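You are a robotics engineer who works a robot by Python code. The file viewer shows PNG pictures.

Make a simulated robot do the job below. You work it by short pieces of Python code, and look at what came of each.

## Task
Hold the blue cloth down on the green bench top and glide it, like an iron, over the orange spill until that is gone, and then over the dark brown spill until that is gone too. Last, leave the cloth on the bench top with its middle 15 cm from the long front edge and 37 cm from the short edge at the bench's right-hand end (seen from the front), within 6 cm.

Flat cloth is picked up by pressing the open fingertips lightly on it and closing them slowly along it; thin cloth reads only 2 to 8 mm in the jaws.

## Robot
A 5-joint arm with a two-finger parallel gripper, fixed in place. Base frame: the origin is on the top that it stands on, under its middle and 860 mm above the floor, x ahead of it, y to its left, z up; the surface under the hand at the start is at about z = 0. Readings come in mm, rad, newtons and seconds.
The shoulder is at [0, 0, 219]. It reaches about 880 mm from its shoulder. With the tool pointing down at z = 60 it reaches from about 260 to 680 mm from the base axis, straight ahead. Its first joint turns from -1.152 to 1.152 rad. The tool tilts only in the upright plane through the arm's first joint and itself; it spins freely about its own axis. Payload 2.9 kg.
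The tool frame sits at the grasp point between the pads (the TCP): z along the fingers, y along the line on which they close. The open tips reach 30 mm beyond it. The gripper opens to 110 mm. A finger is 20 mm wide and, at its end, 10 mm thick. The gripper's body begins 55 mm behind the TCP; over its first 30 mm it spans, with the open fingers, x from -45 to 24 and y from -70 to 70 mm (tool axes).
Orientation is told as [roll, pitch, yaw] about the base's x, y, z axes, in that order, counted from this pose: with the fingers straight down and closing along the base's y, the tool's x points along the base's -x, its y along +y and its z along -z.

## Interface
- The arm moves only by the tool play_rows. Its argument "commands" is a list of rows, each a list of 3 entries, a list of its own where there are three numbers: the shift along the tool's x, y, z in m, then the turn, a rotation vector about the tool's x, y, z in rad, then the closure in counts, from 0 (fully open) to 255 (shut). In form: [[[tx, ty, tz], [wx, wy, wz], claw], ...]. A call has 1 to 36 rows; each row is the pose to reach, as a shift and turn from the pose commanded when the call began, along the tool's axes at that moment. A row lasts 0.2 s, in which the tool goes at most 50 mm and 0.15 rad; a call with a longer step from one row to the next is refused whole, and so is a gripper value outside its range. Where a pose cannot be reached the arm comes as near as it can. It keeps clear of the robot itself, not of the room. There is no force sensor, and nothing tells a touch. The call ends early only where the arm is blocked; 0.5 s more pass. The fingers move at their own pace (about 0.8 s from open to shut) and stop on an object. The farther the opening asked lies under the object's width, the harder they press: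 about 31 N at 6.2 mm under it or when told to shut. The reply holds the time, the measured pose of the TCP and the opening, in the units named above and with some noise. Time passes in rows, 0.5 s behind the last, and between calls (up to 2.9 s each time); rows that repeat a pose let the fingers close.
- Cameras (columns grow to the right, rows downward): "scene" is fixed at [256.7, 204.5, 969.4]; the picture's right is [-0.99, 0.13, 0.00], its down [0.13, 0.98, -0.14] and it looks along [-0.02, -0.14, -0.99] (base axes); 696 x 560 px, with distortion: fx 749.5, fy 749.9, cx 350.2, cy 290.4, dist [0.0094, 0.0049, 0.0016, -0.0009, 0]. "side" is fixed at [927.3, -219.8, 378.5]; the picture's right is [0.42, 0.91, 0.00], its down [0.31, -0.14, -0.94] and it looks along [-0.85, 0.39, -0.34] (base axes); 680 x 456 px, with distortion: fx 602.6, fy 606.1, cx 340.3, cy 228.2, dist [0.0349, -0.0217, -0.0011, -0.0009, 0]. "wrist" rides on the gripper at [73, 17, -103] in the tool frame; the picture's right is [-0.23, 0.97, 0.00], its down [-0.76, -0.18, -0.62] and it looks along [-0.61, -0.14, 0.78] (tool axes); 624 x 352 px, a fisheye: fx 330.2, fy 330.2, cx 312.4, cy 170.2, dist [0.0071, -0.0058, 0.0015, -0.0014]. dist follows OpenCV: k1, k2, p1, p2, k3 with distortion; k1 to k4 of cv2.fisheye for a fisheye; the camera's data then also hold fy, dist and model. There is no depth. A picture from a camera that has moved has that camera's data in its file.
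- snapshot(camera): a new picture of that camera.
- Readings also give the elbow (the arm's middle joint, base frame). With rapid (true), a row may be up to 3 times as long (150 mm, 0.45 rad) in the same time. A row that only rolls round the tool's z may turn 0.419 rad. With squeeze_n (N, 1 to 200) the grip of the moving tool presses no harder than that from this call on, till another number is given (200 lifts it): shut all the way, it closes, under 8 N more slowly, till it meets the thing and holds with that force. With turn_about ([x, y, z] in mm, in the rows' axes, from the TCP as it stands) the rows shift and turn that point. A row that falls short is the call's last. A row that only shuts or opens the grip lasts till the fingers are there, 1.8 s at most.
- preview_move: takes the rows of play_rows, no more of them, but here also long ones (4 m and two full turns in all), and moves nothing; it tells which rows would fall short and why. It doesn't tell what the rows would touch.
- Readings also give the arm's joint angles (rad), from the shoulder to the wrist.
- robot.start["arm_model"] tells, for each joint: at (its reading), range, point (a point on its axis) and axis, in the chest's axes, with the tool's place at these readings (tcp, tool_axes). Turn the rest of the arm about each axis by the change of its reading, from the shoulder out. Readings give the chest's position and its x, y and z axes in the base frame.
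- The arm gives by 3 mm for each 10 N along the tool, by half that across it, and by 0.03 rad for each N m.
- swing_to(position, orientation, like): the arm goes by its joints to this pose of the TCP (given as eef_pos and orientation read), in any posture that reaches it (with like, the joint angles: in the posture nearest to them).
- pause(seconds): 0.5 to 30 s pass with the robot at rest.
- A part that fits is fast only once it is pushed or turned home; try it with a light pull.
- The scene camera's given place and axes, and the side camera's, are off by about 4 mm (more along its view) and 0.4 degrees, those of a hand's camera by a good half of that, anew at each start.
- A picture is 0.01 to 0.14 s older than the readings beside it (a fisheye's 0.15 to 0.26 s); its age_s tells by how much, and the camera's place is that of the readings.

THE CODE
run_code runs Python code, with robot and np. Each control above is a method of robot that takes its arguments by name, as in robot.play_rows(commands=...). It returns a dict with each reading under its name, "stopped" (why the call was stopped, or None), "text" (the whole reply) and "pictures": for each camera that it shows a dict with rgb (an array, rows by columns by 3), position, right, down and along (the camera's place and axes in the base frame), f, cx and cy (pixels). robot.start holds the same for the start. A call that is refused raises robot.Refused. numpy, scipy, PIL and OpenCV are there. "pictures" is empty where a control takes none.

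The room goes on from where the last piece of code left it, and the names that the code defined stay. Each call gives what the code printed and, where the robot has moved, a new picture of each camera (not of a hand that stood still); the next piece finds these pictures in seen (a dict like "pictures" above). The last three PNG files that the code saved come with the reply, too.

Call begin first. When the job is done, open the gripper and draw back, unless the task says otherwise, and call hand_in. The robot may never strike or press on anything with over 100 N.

Request:
begin()

```text
The code runs in /workdir/runs/start0.
time: 0.0
eef_pos: [204.1, 242.0, 234.8]
orientation: [0.0, 0.002, 0.0]
width: 110.1
joint angles: [-0.873, -0.086, 0.0, 2.115, 0.0, 1.112, 0.873]
elbow: [0.2, 0.6, 558.8]
chest position: [0.3, 0.4, 218.4]
chest axes: [[1.0, -0.0002, 0.0], [0.0002, 1.0, 0.0], [0.0, 0.0, 1.0]]
at 0 s; pictures: scene, wrist, side
```

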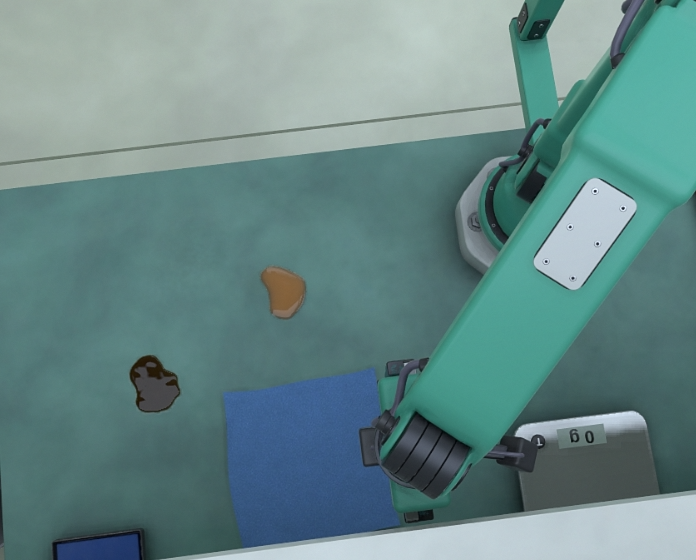

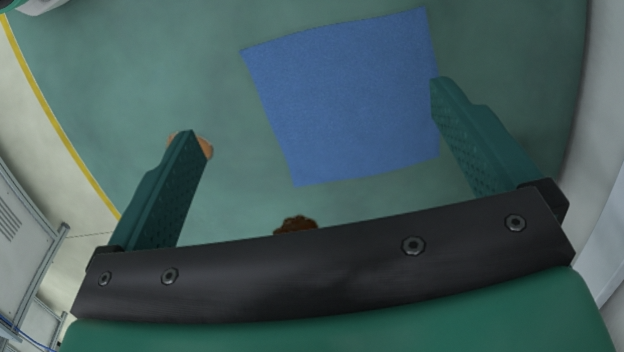

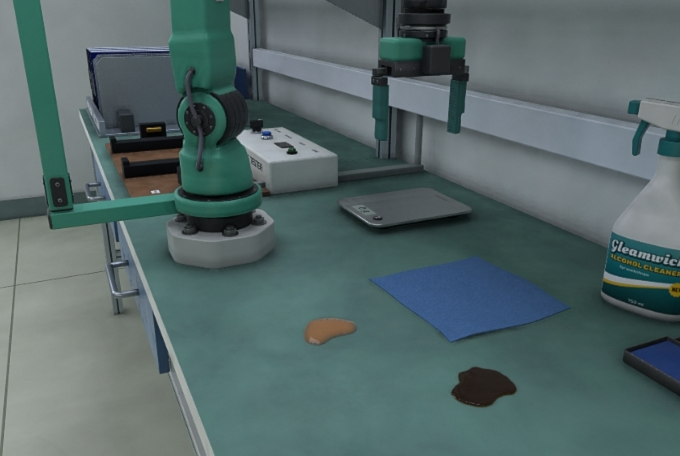

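```python
import cv2, json
from PIL import Image
st=robot.start
for k,v in st.items():
    if k not in('pictures','text'): print(k,v)
for c,p in st['pictures'].items():
    print(c,{k:v for k,v in p.items() if k!='rgb'})
    Image.fromarray(p['rgb']).save(f'/workdir/s0_{c}.png')
def up(p,name,box=None,s=2):
    im=Image.fromarray(p['rgb'])
    if box: im=im.crop(box)
    im.resize((int(im.width*s),int(im.height*s)),Image.BICUBIC).save(name)
up(st['pictures']['scene'],'a.png');up(st['pictures']['side'],'b.png');up(st['pictures']['wrist'],'c.png')
```

```text
stopped None
time 0.0
eef_pos [204.1, 242.0, 234.8]
orientation [0.0, 0.002, 0.0]
width 110.1
joint angles [-0.873, -0.086, 0.0, 2.115, 0.0, 1.112, 0.873]
elbow [0.2, 0.6, 558.8]
chest position [0.3, 0.4, 218.4]
chest axes [[1.0, -0.0002, 0.0], [0.0002, 1.0, 0.0], [0.0, 0.0, 1.0]]
arm_model {'at': [-0.87266, -0.08552, 0.0, 2.11621, 0.0, 1.11108, 0.87284], 'range': [[-1.11701, 1.11701], [-1.46608, 2.05949], [0.0, 0.0], [0.03491, 2.56563], [0.0, 0.0], [-1.8675, 2.16421], [-3.00197, 3.00197]], 'point': [[0.0, 0.0, -119.0], [0.0, 0.0, 0.0], [-5.6, -6.7, 101.6], [0.0, -0.1, 341.3], [70.9, 84.5, 319.0], [204.1, 243.2, 216.4], [204.1, 243.2, 150.4]], 'axis': [[0.0, 0.0, -1.0], [-0.766, 0.6428, 0.0], [0.0, 0.0, 0.0], [-0.766, 0.6428, 0.0], [0.0, 0.0, 0.0], [-0.766, 0.6428, 0.0], [0.0, 0.0, -1.0]], 'slides': [False, False, False, False, False, False, False], 'tcp': [204.1, 243.2, 15.4], 'tool_axes': [[-1.0, 0.0002, 0.0], [0.0002, 1.0, 0.0], [0.0, 0.0, -1.0]]}
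scene {'position': array([256.7, 204.5, 969.4]), 'right': array([-0.9919,  0.1272,  0.    ]), 'down': array([ 0.1259,  0.9814, -0.1447]), 'along': array([-0.0184, -0.1435, -0.9895]), 'f': 749.5, 'cx': 350.2, 'cy': 290.4, 'fy': 749.9, 'dist': array([ 0.0094,  0.0049,  0.0016, -0.0009,  0.    ]), 'model': 'radial', 'age_s': 0.041}
wrist {'position': array([130.7, 260.8, 337.2]), 'right': array([2.271e-01, 9.739e-01, 5.000e-04]), 'down': array([ 0.7624, -0.1781,  0.622 ]), 'along': array([ 0.6058, -0.1408, -0.7831]), 'f': 330.2, 'cx': 312.4, 'cy': 170.2, 'fy': 330.2, 'dist': array([ 0.0071, -0.0058,  0.0015, -0.0014]), 'model': 'fisheye', 'age_s': 0.225}
side {'position': array([ 927.3, -219.8,  378.5]), 'right': array([0.4199, 0.9076, 0.    ]), 'down': array([ 0.3117, -0.1442, -0.9392]), 'along': array([-0.8523,  0.3944, -0.3435]), 'f': 602.6, 'cx': 340.3, 'cy': 228.2, 'fy': 606.1, 'dist': array([ 0.0349, -0.0217, -0.0011, -0.0009,  0.    ]), 'model': 'radial', 'age_s': 0.045}
at 0 s; pictures: a.png, b.png, c.png
```

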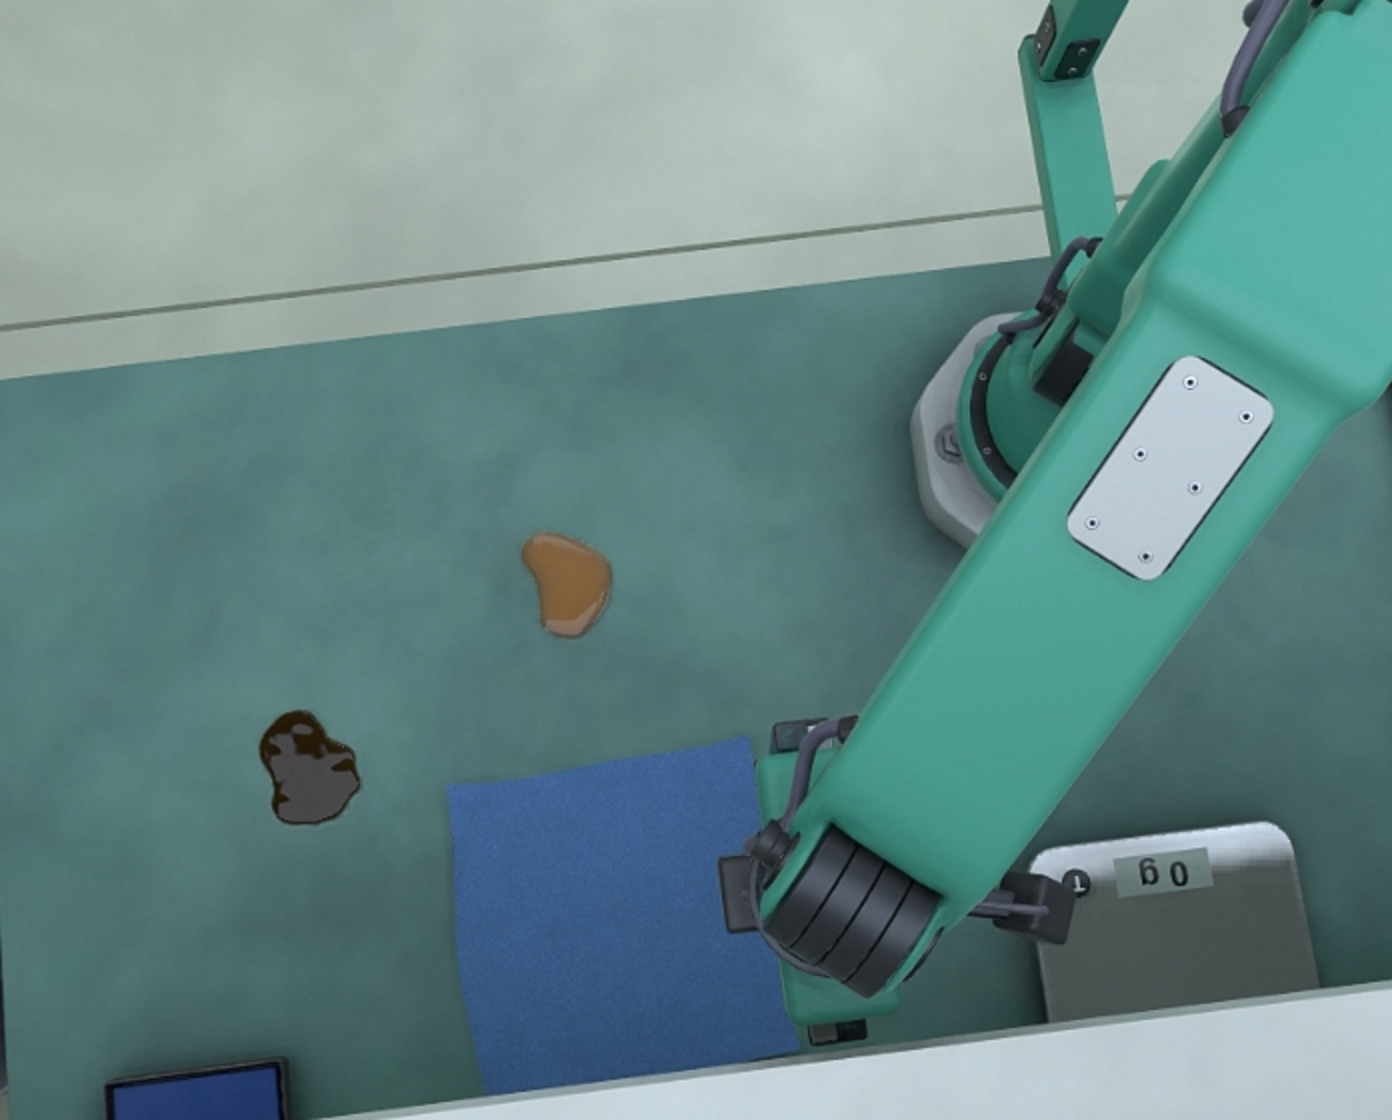

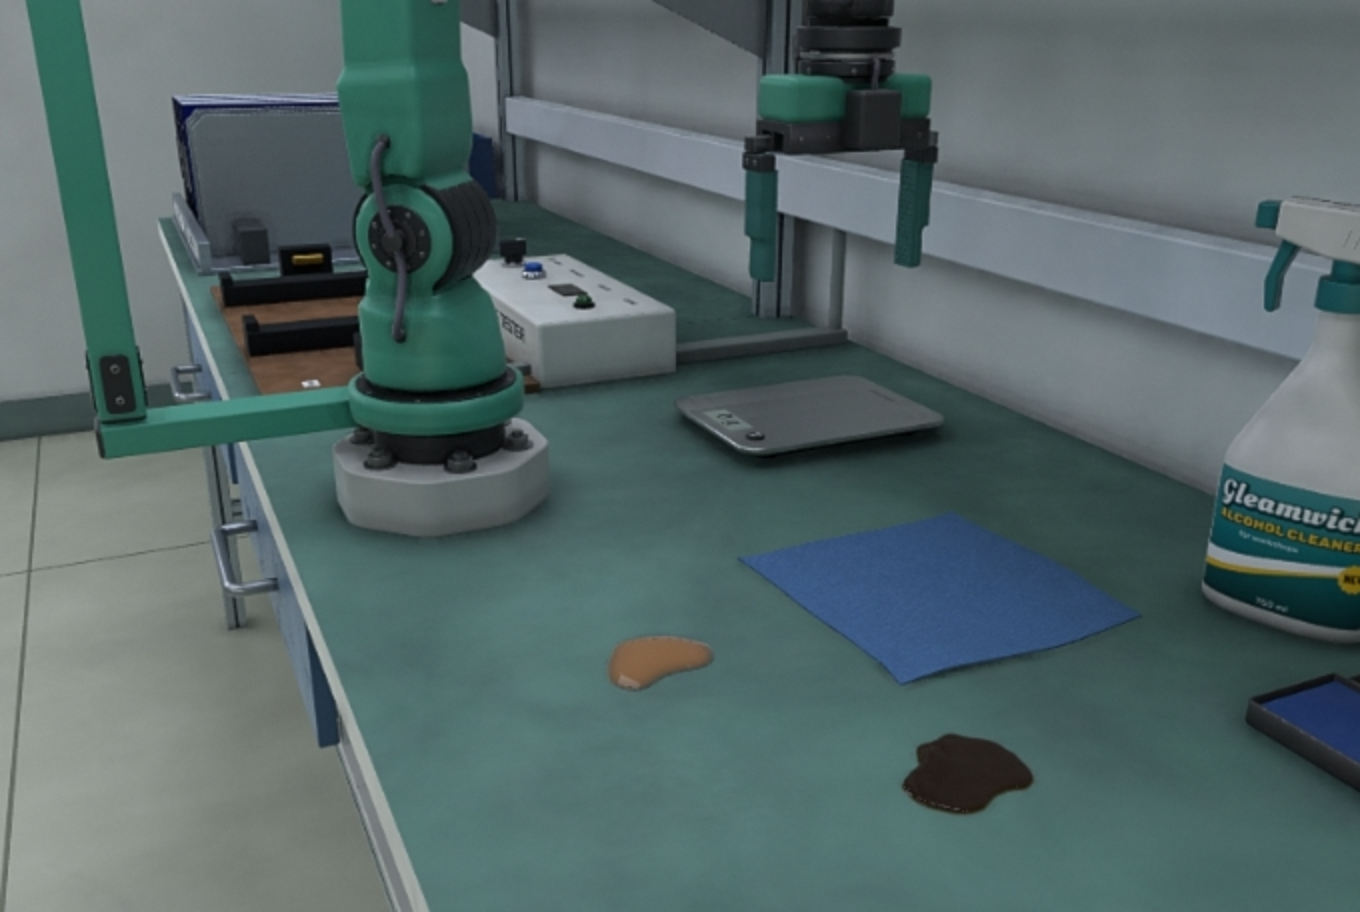

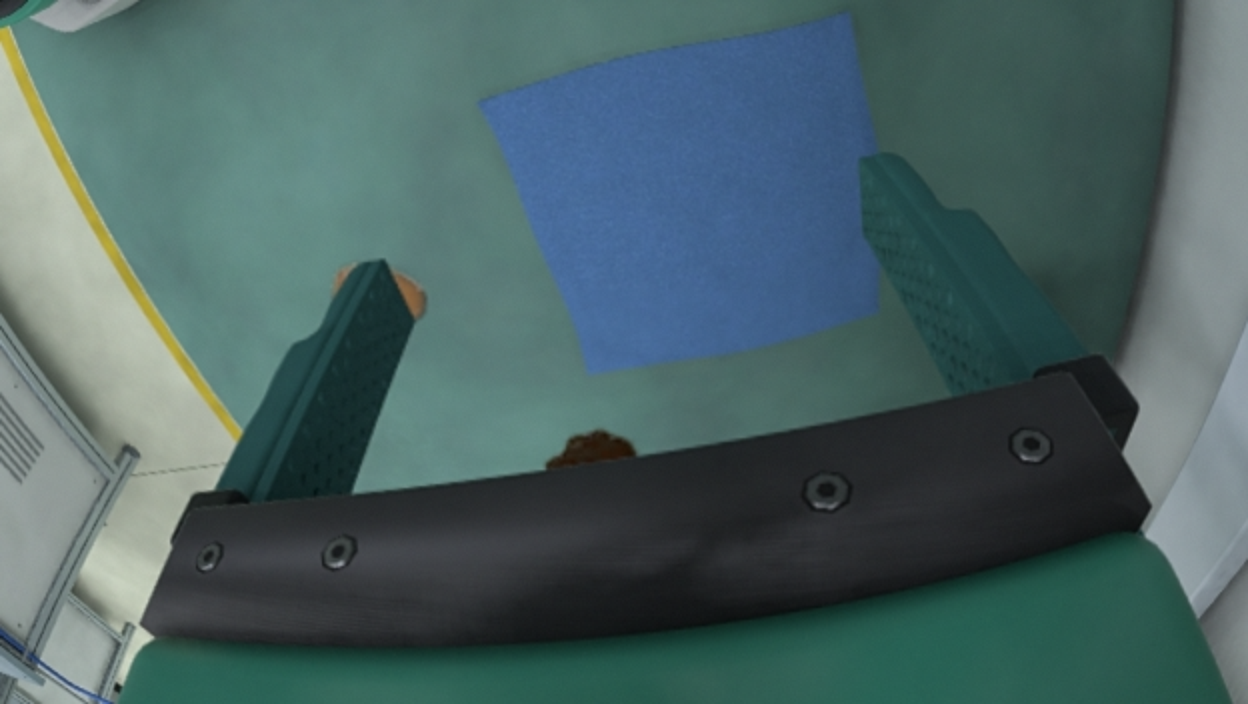

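```python
def ray(p,uv):
    K=np.array([[p['f'],0,p['cx']],[0,p.get('fy',p['f']),p['cy']],[0,0,1.]])
    pts=np.array(uv,float).reshape(-1,1,2)
    if p['model']=='fisheye': n=cv2.fisheye.undistortPoints(pts,K,np.array(p['dist']).reshape(4,1))
    else: n=cv2.undistortPoints(pts,K,np.array(p['dist']))
    n=n.reshape(-1,2)
    return n[:,:1]*p['right']+n[:,1:]*p['down']+p['along']
def bp(p,uv,z=0):
    d=ray(p,uv); t=(z-p['position'][2])/d[:,2]
    return p['position']+d*t[:,None]
def proj(p,X):
    X=np.array(X,float).reshape(-1,3)-p['position']
    c=np.stack([X@p['right'],X@p['down'],X@p['along']],1)
    K=np.array([[p['f'],0,p['cx']],[0,p.get('fy',p['f']),p['cy']],[0,0,1.]])
    if p['model']=='fisheye': u,_=cv2.fisheye.projectPoints(c.reshape(-1,1,3),np.zeros(3),np.zeros(3),K,np.array(p['dist']).reshape(4,1))
    else: u,_=cv2.projectPoints(c,np.zeros(3),np.zeros(3),K,np.array(p['dist']))
    return u.reshape(-1,2)
np.set_printoptions(precision=1,suppress=True)
S0=st['pictures']
sc,sd,wr=S0['scene'],S0['side'],S0['wrist']
print('cloth scene',bp(sc,np.array([[448,785],[749,737],[800,1050]])/2))
print('cloth side',bp(sd,np.array([[902,683],[739,559],[954,513],[1140,615]])/2))
print('cloth wrist',bp(wr,np.array([[588,374],[479,102],[850,13],[879,312]])/2))
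print('orange',bp(sc,np.array([[570,583],[525,550],[612,580],[570,638],[545,532]])/2),bp(sd,np.array([[655,660]])/2))
print('brown',bp(sc,np.array([[308,770],[260,750],[360,780],[300,710],[300,825]])/2),bp(sd,np.array([[968,772]])/2))
print('front edge',bp(sc,np.array([[0,380],[500,321],[1048,257]])/2),bp(sd,np.array([[428,908],[330,668],[245,443],[160,220]])/2))
print('right edge',bp(sc,np.array([[1,940],[4,1020],[8,1095]])/2))
print('tray',bp(sc,np.array([[105,1083],[287,1057]])/2,15),bp(sd,np.array([[1247,720],[1358,790]])/2))
print('bottle',bp(sd,np.array([[1204,595],[1280,630],[1358,642]])/2))
print('scale',bp(sc,np.array([[1035,850],[1285,822]])/2,15),bp(sd,np.array([[760,462],[940,430]])/2))
print('wall',bp(sd,np.array([[850,340],[1210,495]])/2))
print('shelf edge',ray(sc,np.array([[320,1118],[1390,982]])/2))
up(sc,'a.png',(0,400,100,560),6)
```

```text
cloth scene [[415.7 174.2   0. ]
 [220.6 168.6   0. ]
 [214.6 364.9   0. ]]
cloth side [[404.2 169.7   0. ]
 [206.5 161.5   0. ]
 [201.7 360.    0. ]
 [397.6 365.2   0. ]]
cloth wrist [[414.3 169.1   0. ]
 [216.5 161.5   0. ]
 [209.1 361.3   0. ]
 [406.5 369.6   0. ]]
orange [[323.3  54.5   0. ]
 [350.1  29.1   0. ]
 [295.9  56.    0. ]
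 [327.5  90.4   0. ]
 [335.7  18.8   0. ]] [[316.4  45.2   0. ]]
brown [[503.5 153.3   0. ]
 [532.9 136.6   0. ]
 [471.1 163.9   0. ]
 [505.2 114.4   0. ]
 [511.6 187.2   0. ]] [[494.6 149.3   0. ]]
front edge [[ 683.  -129.4    0. ]
 [ 349.5 -127.8    0. ]
 [ -22.2 -125.4    0. ]] [[  476.4  -136.7    -0. ]
 [  240.6  -140.4     0. ]
 [ -215.9  -140.8     0. ]
 [-1625.2  -141.6     0. ]]
right edge [[703.6 233.9   0. ]
 [704.5 282.7   0. ]
 [704.5 327.9   0. ]]
tray [[638.8 326.8  15. ]
 [527.6 326.1  15. ]] [[519.7 325.2   0. ]
 [591.2 323.3   0. ]]
bottle [[393.6 427.3   0. ]
 [451.4 432.3   0. ]
 [483.4 463.9   0. ]]
scale [[  52.6  261.6   15. ]
 [-105.7  264.2   15. ]] [[ 31.6 273.7   0. ]
 [ 26.8 474.5   0. ]]
wall [[-302.2  580.3    0. ]
 [ 259.6  577.5    0. ]]
shelf edge [[ 0.3  0.2 -1. ]
 [-0.4  0.2 -1. ]]
at 0 s; pictures: a.png
```

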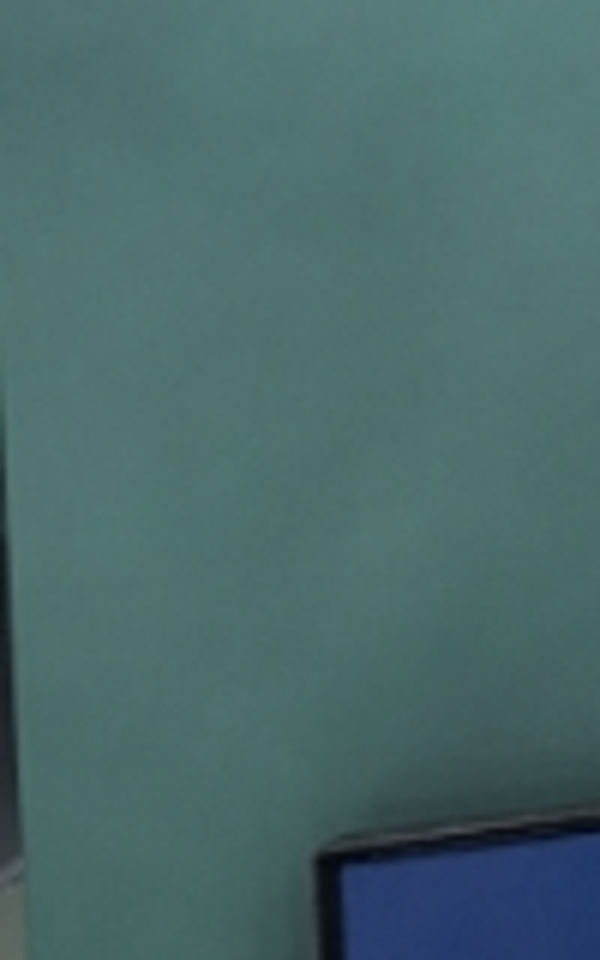

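```python
from scipy.spatial.transform import Rotation as Rot
R0=np.diag([-1.,1,-1])
cmd={'p':np.array([204.1,243.0,234.6]),'yaw':0.0,'g':0}
def Rof(y): return Rot.from_euler('z',y).as_matrix()@R0
def mkrows(way,speed=25,wstep=0.1):
    # way: list of (x,y,z,yaw,grip); speed: mm per row
    p=cmd['p'].copy(); y=cmd['yaw']; g=cmd['g']; out=[]
    for w in way:
        q=np.array(w[:3],float); yy=w[3] if len(w)>3 else y; gg=w[4] if len(w)>4 else g
        n=max(1,int(np.ceil(np.linalg.norm(q-p)/speed-1e-6)),int(np.ceil(abs(yy-y)/wstep-1e-6)))
        for i in range(1,n+1):
            a=i/n; out.append((p+(q-p)*a,y+(yy-y)*a,int(round(g+(gg-g)*a))))
        p,y,g=q,yy,gg
    return out
def go(way,speed=25,wstep=0.1,quiet=False,**kw):
    pts=mkrows(way,speed,wstep); r=None
    for i in range(0,len(pts),36):
        ch=pts[i:i+36]; R=Rof(cmd['yaw'])
        rows=[[list(map(float,R.T@(p-cmd['p'])/1000)),[0,0,float(-(y-cmd['yaw']))],g] for p,y,g in ch]
        r=robot.play_rows(commands=rows,**kw)
        if r['stopped']:
            print('STOPPED',r['text']); cmd['p']=np.array(r['eef_pos']); cmd['yaw']=r['orientation'][2]; raise RuntimeError('stopped')
        cmd['p'],cmd['yaw'],cmd['g']=ch[-1][0].copy(),ch[-1][1],ch[-1][2]
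    if not quiet: print('t',r['time'],'cmd',cmd['p'],'meas',r['eef_pos'],'err',np.array(r['eef_pos'])-cmd['p'],r['orientation'],r['width'])
    return r
r=go([(300,150,220),(520,-20,220)],speed=30)
print(r['text'])
```

```text
t 3.5 cmd [520. -20. 220.] meas [518.4, -19.3, 219.9] err [-1.6  0.7 -0.1] [-0.002, 0.005, 0.0] 110.1
time: 3.5
eef_pos: [518.4, -19.3, 219.9]
orientation: [-0.002, 0.005, 0.0]
width: 110.1
joint angles: [0.037, 0.501, 0.0, 1.401, 0.0, 1.241, -0.038]
elbow: [189.6, -9.2, 503.3]
joints allow a turn about the tool's z of: [2.967, -2.967]
chest position: [0.3, 0.4, 218.4]
chest axes: [[1.0, 0.0, 0.0], [0.0, 1.0, 0.0], [0.0, 0.0, 1.0]]
at 4 s; pictures: scene, wrist, side
```

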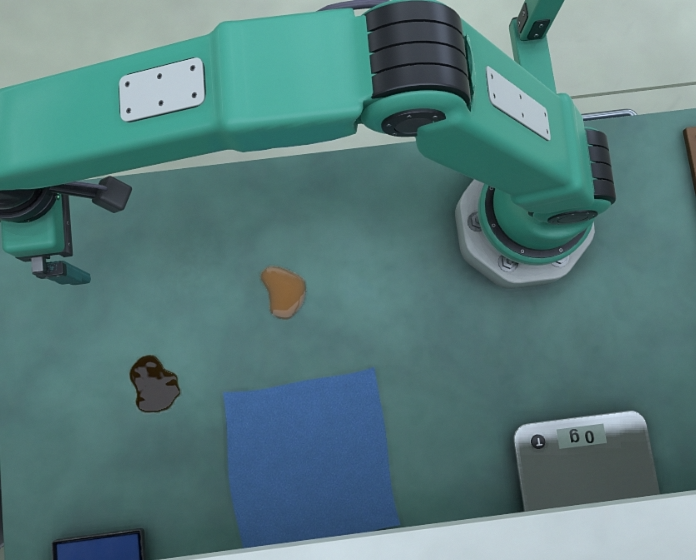

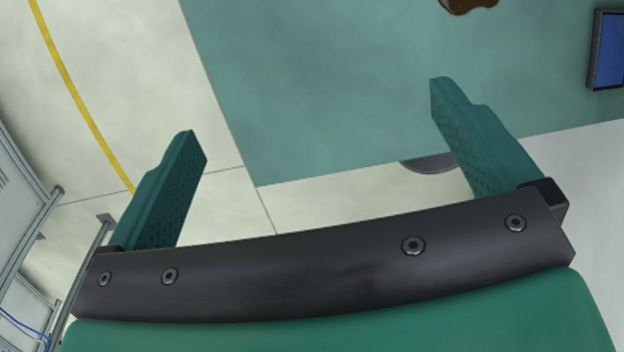

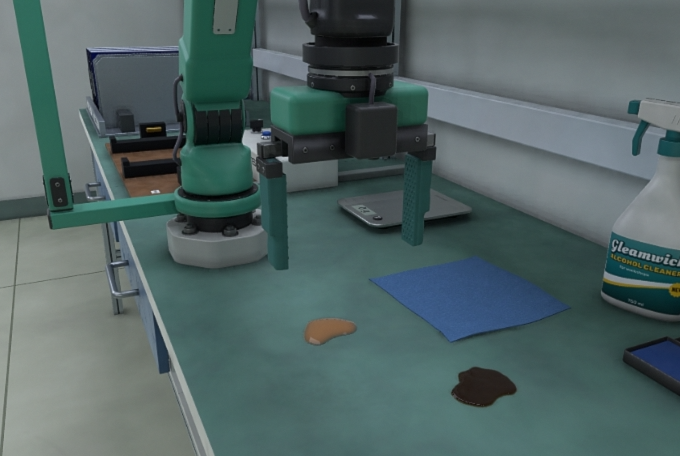

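```python
S1=dict(seen)
w=seen['wrist']
print('corner/right edge',bp(w,[[256,186.5],[330,173.5],[400,161],[530,137],[620,119]]))
print('front edge',bp(w,[[179,0],[220,100]]))
print('tray',bp(w,[[588,90],[596,9]],10))
def hsv(p): return cv2.cvtColor(p['rgb'],cv2.COLOR_RGB2HSV)
def clothmask(p):
    h=hsv(p); m=((h[...,0]>100)&(h[...,0]<120)&(h[...,1]>90)).astype(np.uint8)
    m=cv2.morphologyEx(m,cv2.MORPH_OPEN,np.ones((3,3),np.uint8))
    n,l,s,c=cv2.connectedComponentsWithStats(m); k=1+np.argmax(s[1:,4]); return (l==k)
def ortho(p,z=0,x=(150,720),y=(-160,420),s=1.6):
    xs=np.arange(x[0],x[1],1/s); ys=np.arange(y[1],y[0],-1/s)
    X,Y=np.meshgrid(xs,ys); P=np.stack([X,Y,np.full_like(X,z)],-1).reshape(-1,3)
    u=proj(p,P).reshape(*X.shape,2).astype(np.float32)
    im=cv2.remap(p['rgb'],u[...,0],u[...,1],cv2.INTER_CUBIC)
    for gx in range(int(np.ceil(x[0]/50))*50,x[1],50):
        c=int((gx-x[0])*s); cv2.line(im,(c,0),(c,10),(255,255,0),1); cv2.putText(im,str(gx),(c-12,22),0,0.4,(255,255,0),1)
        for gy in range(int(np.ceil(y[0]/50))*50,y[1],50):
            cv2.circle(im,(c,int((y[1]-gy)*s)),1,(255,255,0),-1)
    for gy in range(int(np.ceil(y[0]/50))*50,y[1],50):
        r_=int((y[1]-gy)*s); cv2.putText(im,str(gy),(2,r_+4),0,0.4,(255,255,0),1)
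    return im
Image.fromarray(ortho(seen['scene'])).save('a.png')
Image.fromarray(ortho(seen['side'])).save('b.png')
```

```text
corner/right edge [[ 704.2 -137.7    0. ]
 [ 704.4  -39.3    0. ]
 [ 704.6   49.8    0. ]
 [ 704.6  236.4    0. ]
 [ 703.   422.9    0. ]]
front edge [[ 456.5 -139.3   -0. ]
 [ 575.2 -136.6    0. ]]
tray [[637.9 319.5  10. ]
 [528.8 315.5  10. ]]
at 4 s; pictures: a.png, b.png
```

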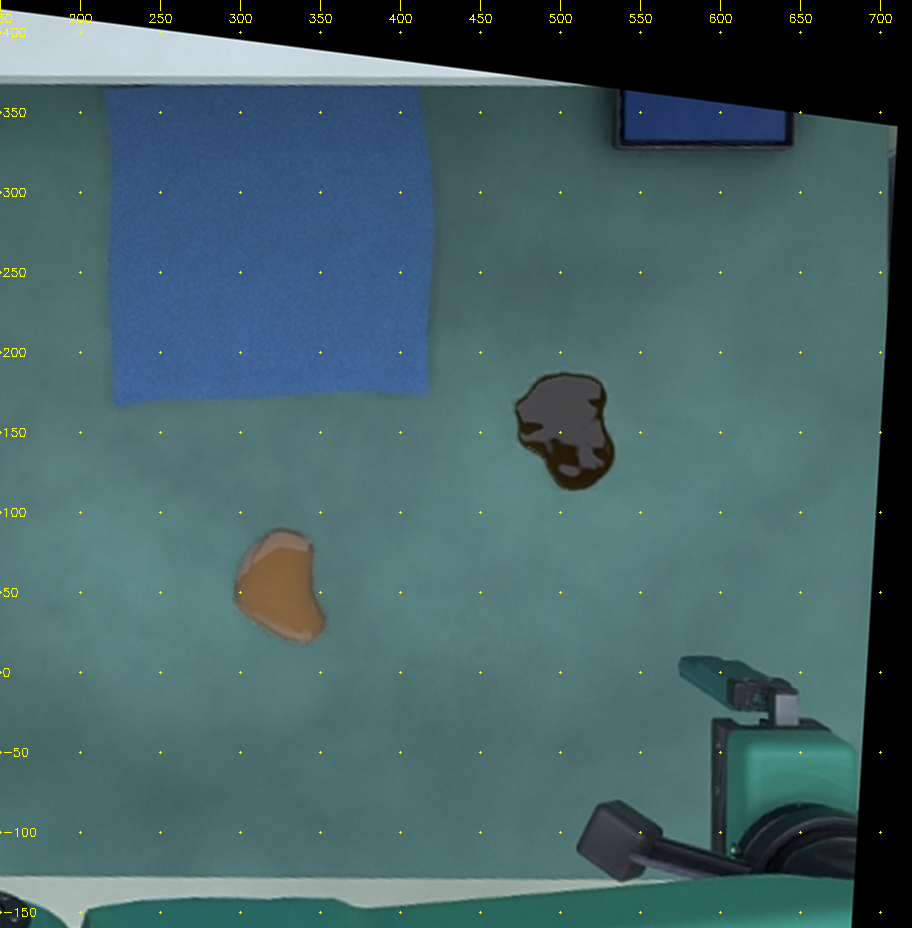

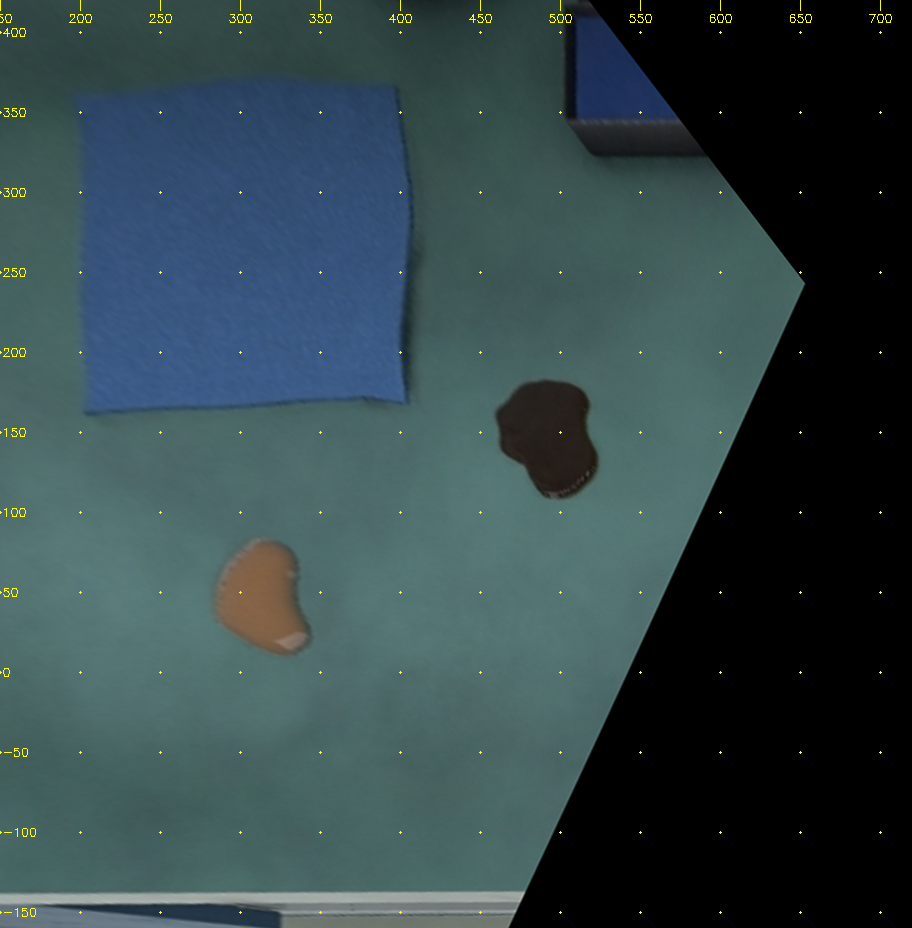

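```python
r=go([(400,80,170),(312,220,130),(312,264,100)],speed=30)
r=go([(312,264,45)],speed=15)
for i in range(3):
    r=robot.pause(seconds=0.5); print(r['eef_pos'],r['orientation'])
```

```text
t 6.8 cmd [312. 264. 100.] meas [312.2, 263.7, 100.3] err [ 0.2 -0.3  0.3] [-0.003, 0.003, 0.0] 110.1
t 8.1 cmd [312. 264.  45.] meas [312.9, 264.7, 44.4] err [ 0.9  0.7 -0.6] [0.001, 0.0, -0.001] 110.1
[312.8, 264.6, 44.6] [0.001, 0.0, -0.001]
[312.8, 264.7, 44.7] [0.001, 0.0, -0.001]
[312.8, 264.7, 44.7] [0.001, 0.0, -0.001]
at 10 s; pictures: scene, wrist, side
```

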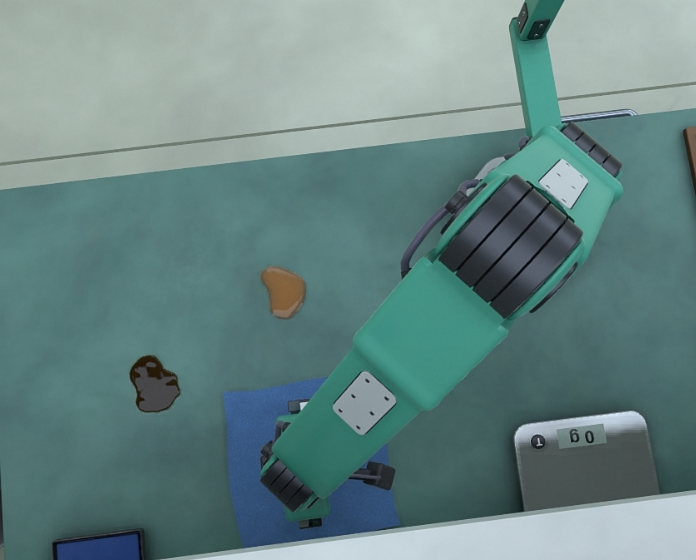

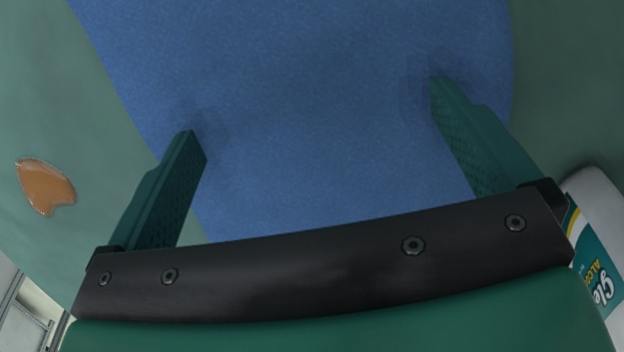

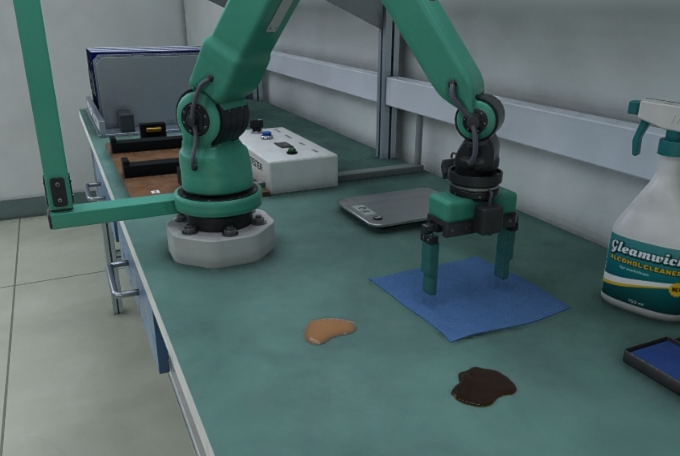

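```python
for z in [38,35,33,32,31,30,29,28]:
    r=go([(312,264,z)],speed=4)
    if r['eef_pos'][2]-z>2.0: break
```

```text
t 10.3 cmd [312. 264.  38.] meas [312.0, 264.3, 37.5] err [ 0.   0.3 -0.5] [0.001, 0.0, -0.001] 110.1
t 10.9 cmd [312. 264.  35.] meas [312.5, 264.5, 34.0] err [ 0.5  0.5 -1. ] [0.001, 0.0, -0.001] 110.1
t 11.5 cmd [312. 264.  33.] meas [311.7, 263.7, 33.1] err [-0.3 -0.3  0.1] [0.001, 0.0, -0.001] 110.1
t 12.0 cmd [312. 264.  32.] meas [311.4, 263.9, 31.9] err [-0.6 -0.1 -0.1] [0.001, 0.0, -0.001] 110.1
t 12.4 cmd [312. 264.  31.] meas [311.5, 264.0, 31.5] err [-0.5  0.   0.5] [0.001, 0.0, -0.001] 110.1
t 12.8 cmd [312. 264.  30.] meas [311.5, 264.0, 31.4] err [-0.5  0.   1.4] [0.001, 0.0, -0.001] 110.1
t 13.2 cmd [312. 264.  29.] meas [311.5, 264.0, 31.4] err [-0.5  0.   2.4] [0.001, 0.0, -0.001] 110.1
at 13 s; pictures: scene, wrist, side
```

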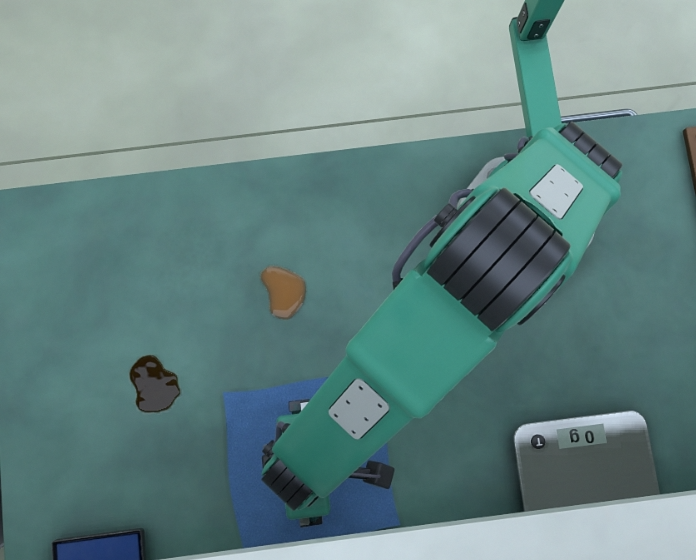

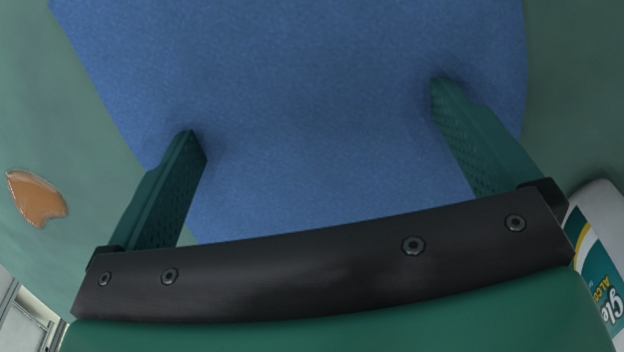

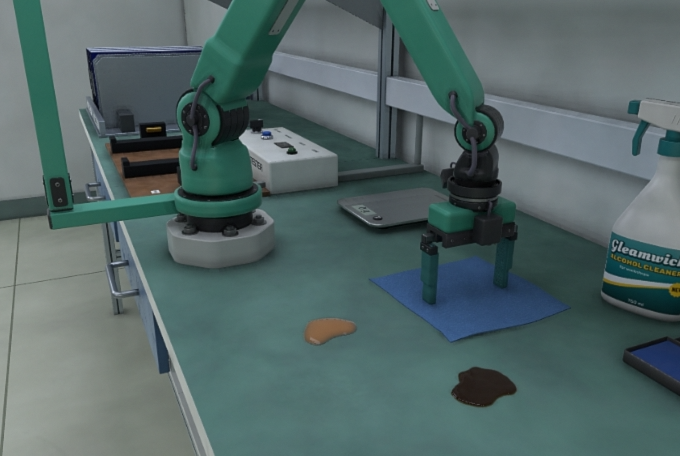

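```python
r=go([(314,204,28.8)],speed=8)
Image.fromarray(ortho(robot.snapshot(camera='side')['pictures']['side'])).save('b.png')
```

```text
t 15.4 cmd [314.  204.   28.8] meas [314.6, 205.8, 30.9] err [0.6 1.8 2.1] [0.001, -0.002, -0.001] 110.0
at 15 s; pictures: scene, wrist, side, b.png
```

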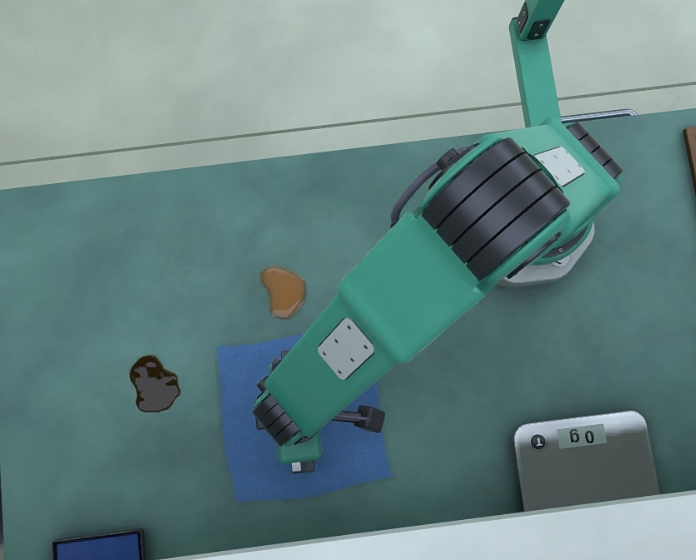

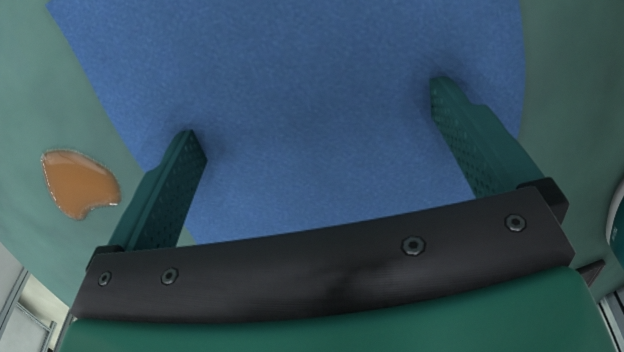

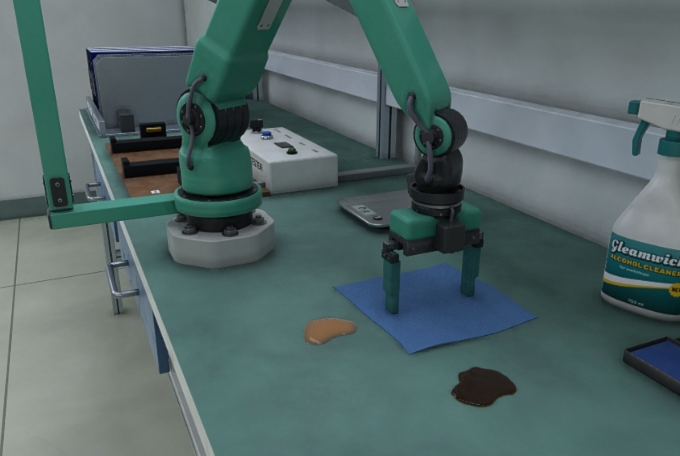

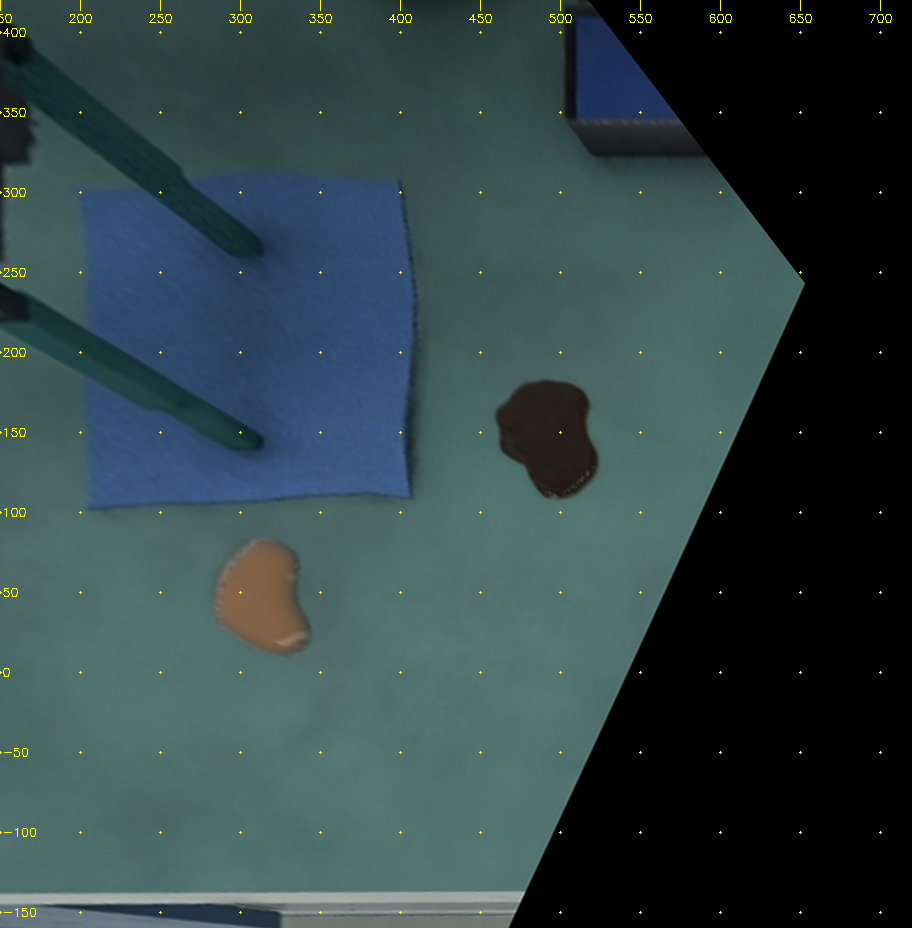

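```python
def look(n='b.png',cam='side'):
    p=robot.snapshot(camera=cam)['pictures'][cam]; Image.fromarray(ortho(p)).save(n); return p
r=go([(320,150,28.6),(320,-15,28.6)],speed=10)
look('a.png')
r=go([(320,205,28.6)],speed=10)
look('b.png')
```

```text
t 20.4 cmd [320.  -15.   28.6] meas [320.9, -14.3, 31.5] err [0.9 0.7 2.9] [0.001, -0.002, -0.001] 110.0
t 25.3 cmd [320.  205.   28.6] meas [319.8, 204.2, 31.7] err [-0.2 -0.8  3.1] [0.001, 0.0, -0.002] 110.1
at 25 s; pictures: scene, wrist, side, a.png, b.png
```

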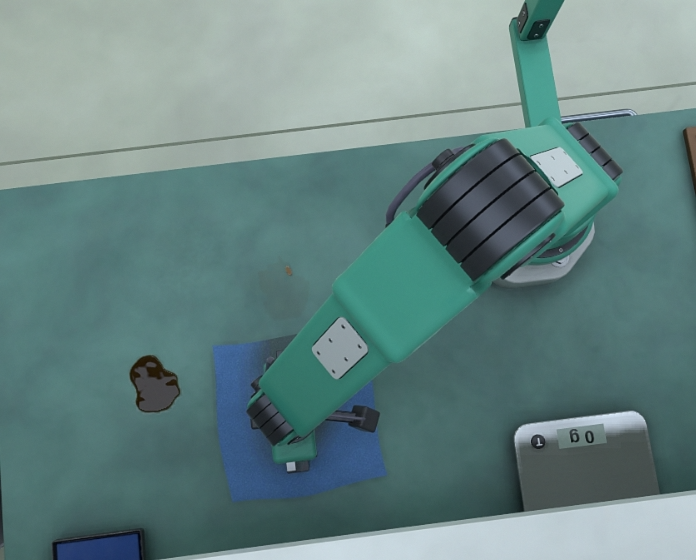

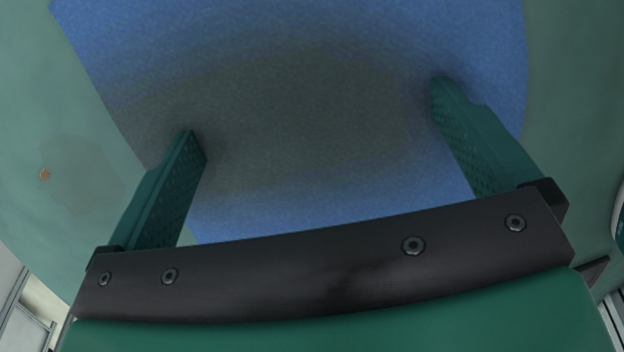

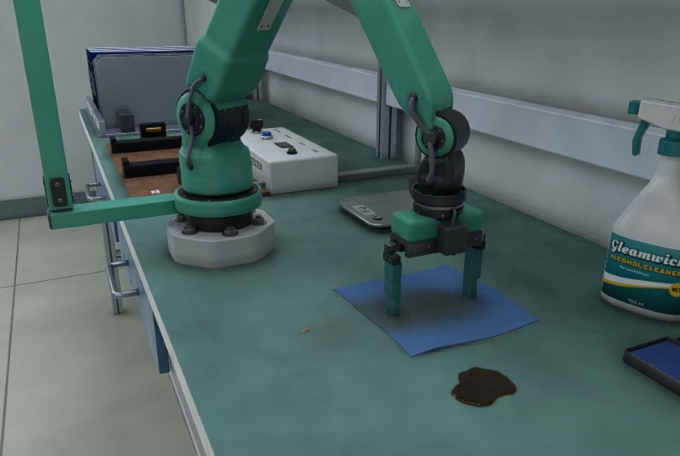

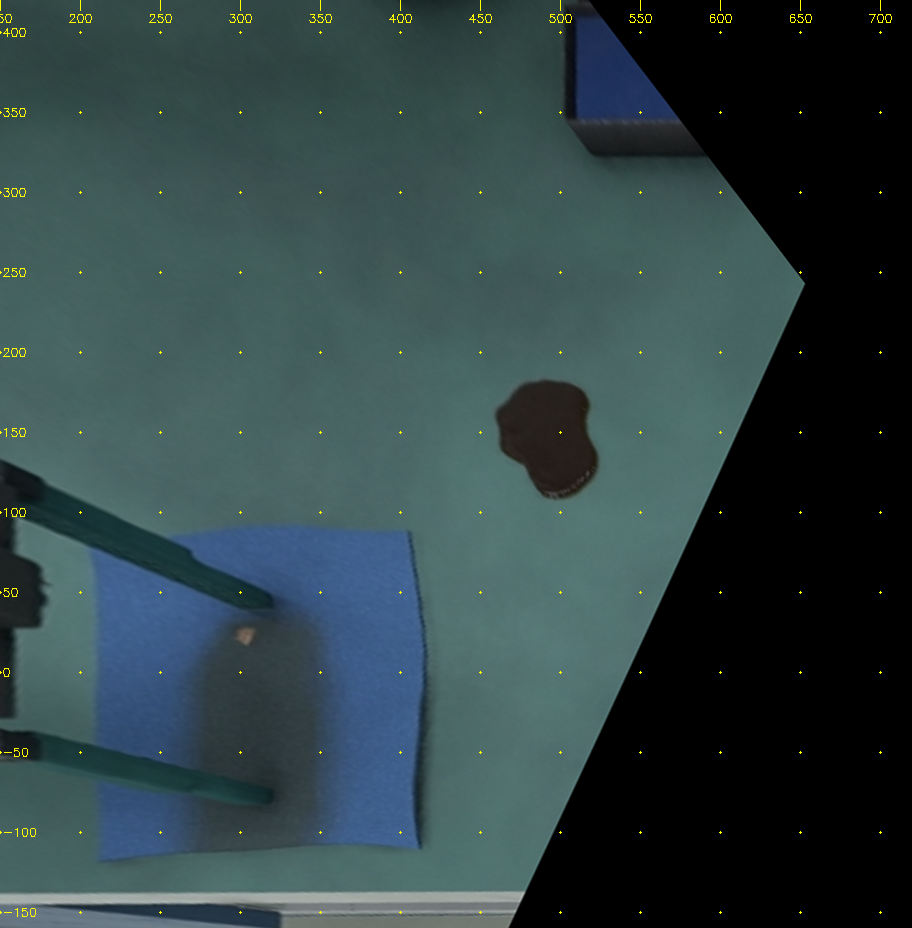

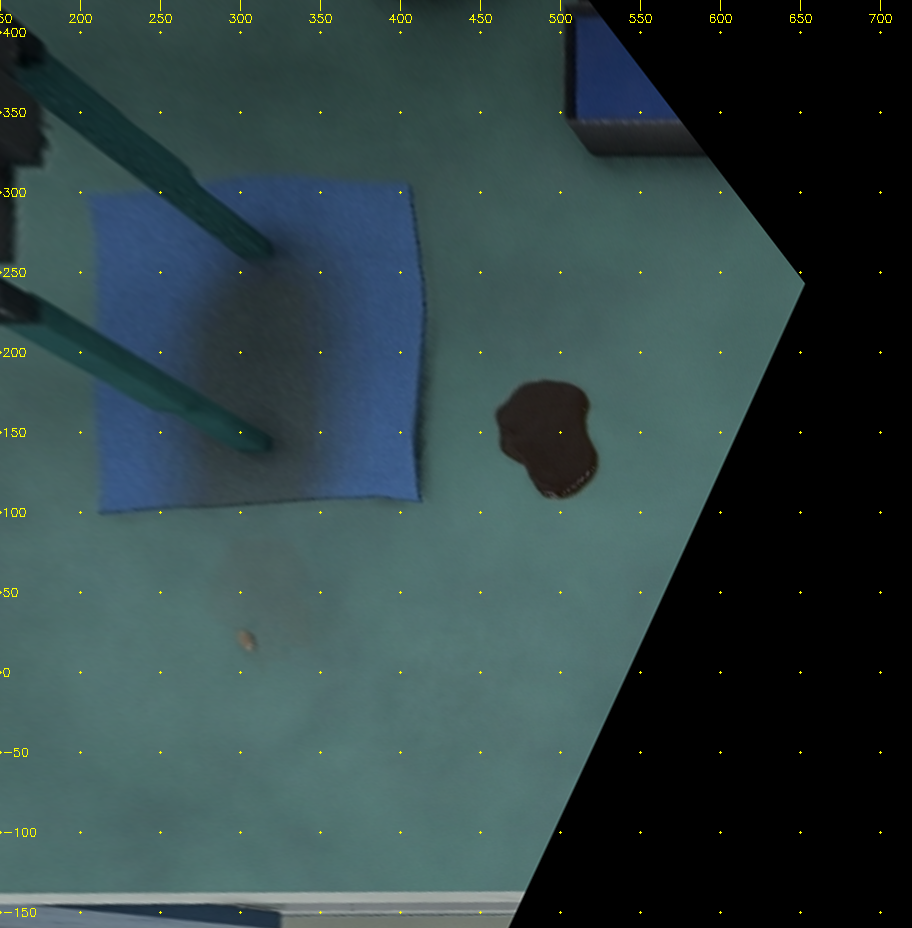

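```python
Z=28.4
r=go([(311,150,Z),(311,-15,Z),(298,-15,Z),(298,130,Z),(322,130,Z),(322,-15,Z),(338,-15,Z),(338,130,Z),(311,130,Z),(311,-15,Z),(311,215,Z)],speed=12)
p=look('b.png')
up(robot.snapshot(camera='scene')['pictures']['scene'],'a.png',(200,210,380,380),5)
```

```text
t 46.5 cmd [311.  215.   28.4] meas [311.0, 212.6, 30.5] err [ 0.  -2.4  2.1] [0.0, 0.0, -0.001] 110.0
at 46 s; pictures: scene, wrist, side, b.png, a.png
```

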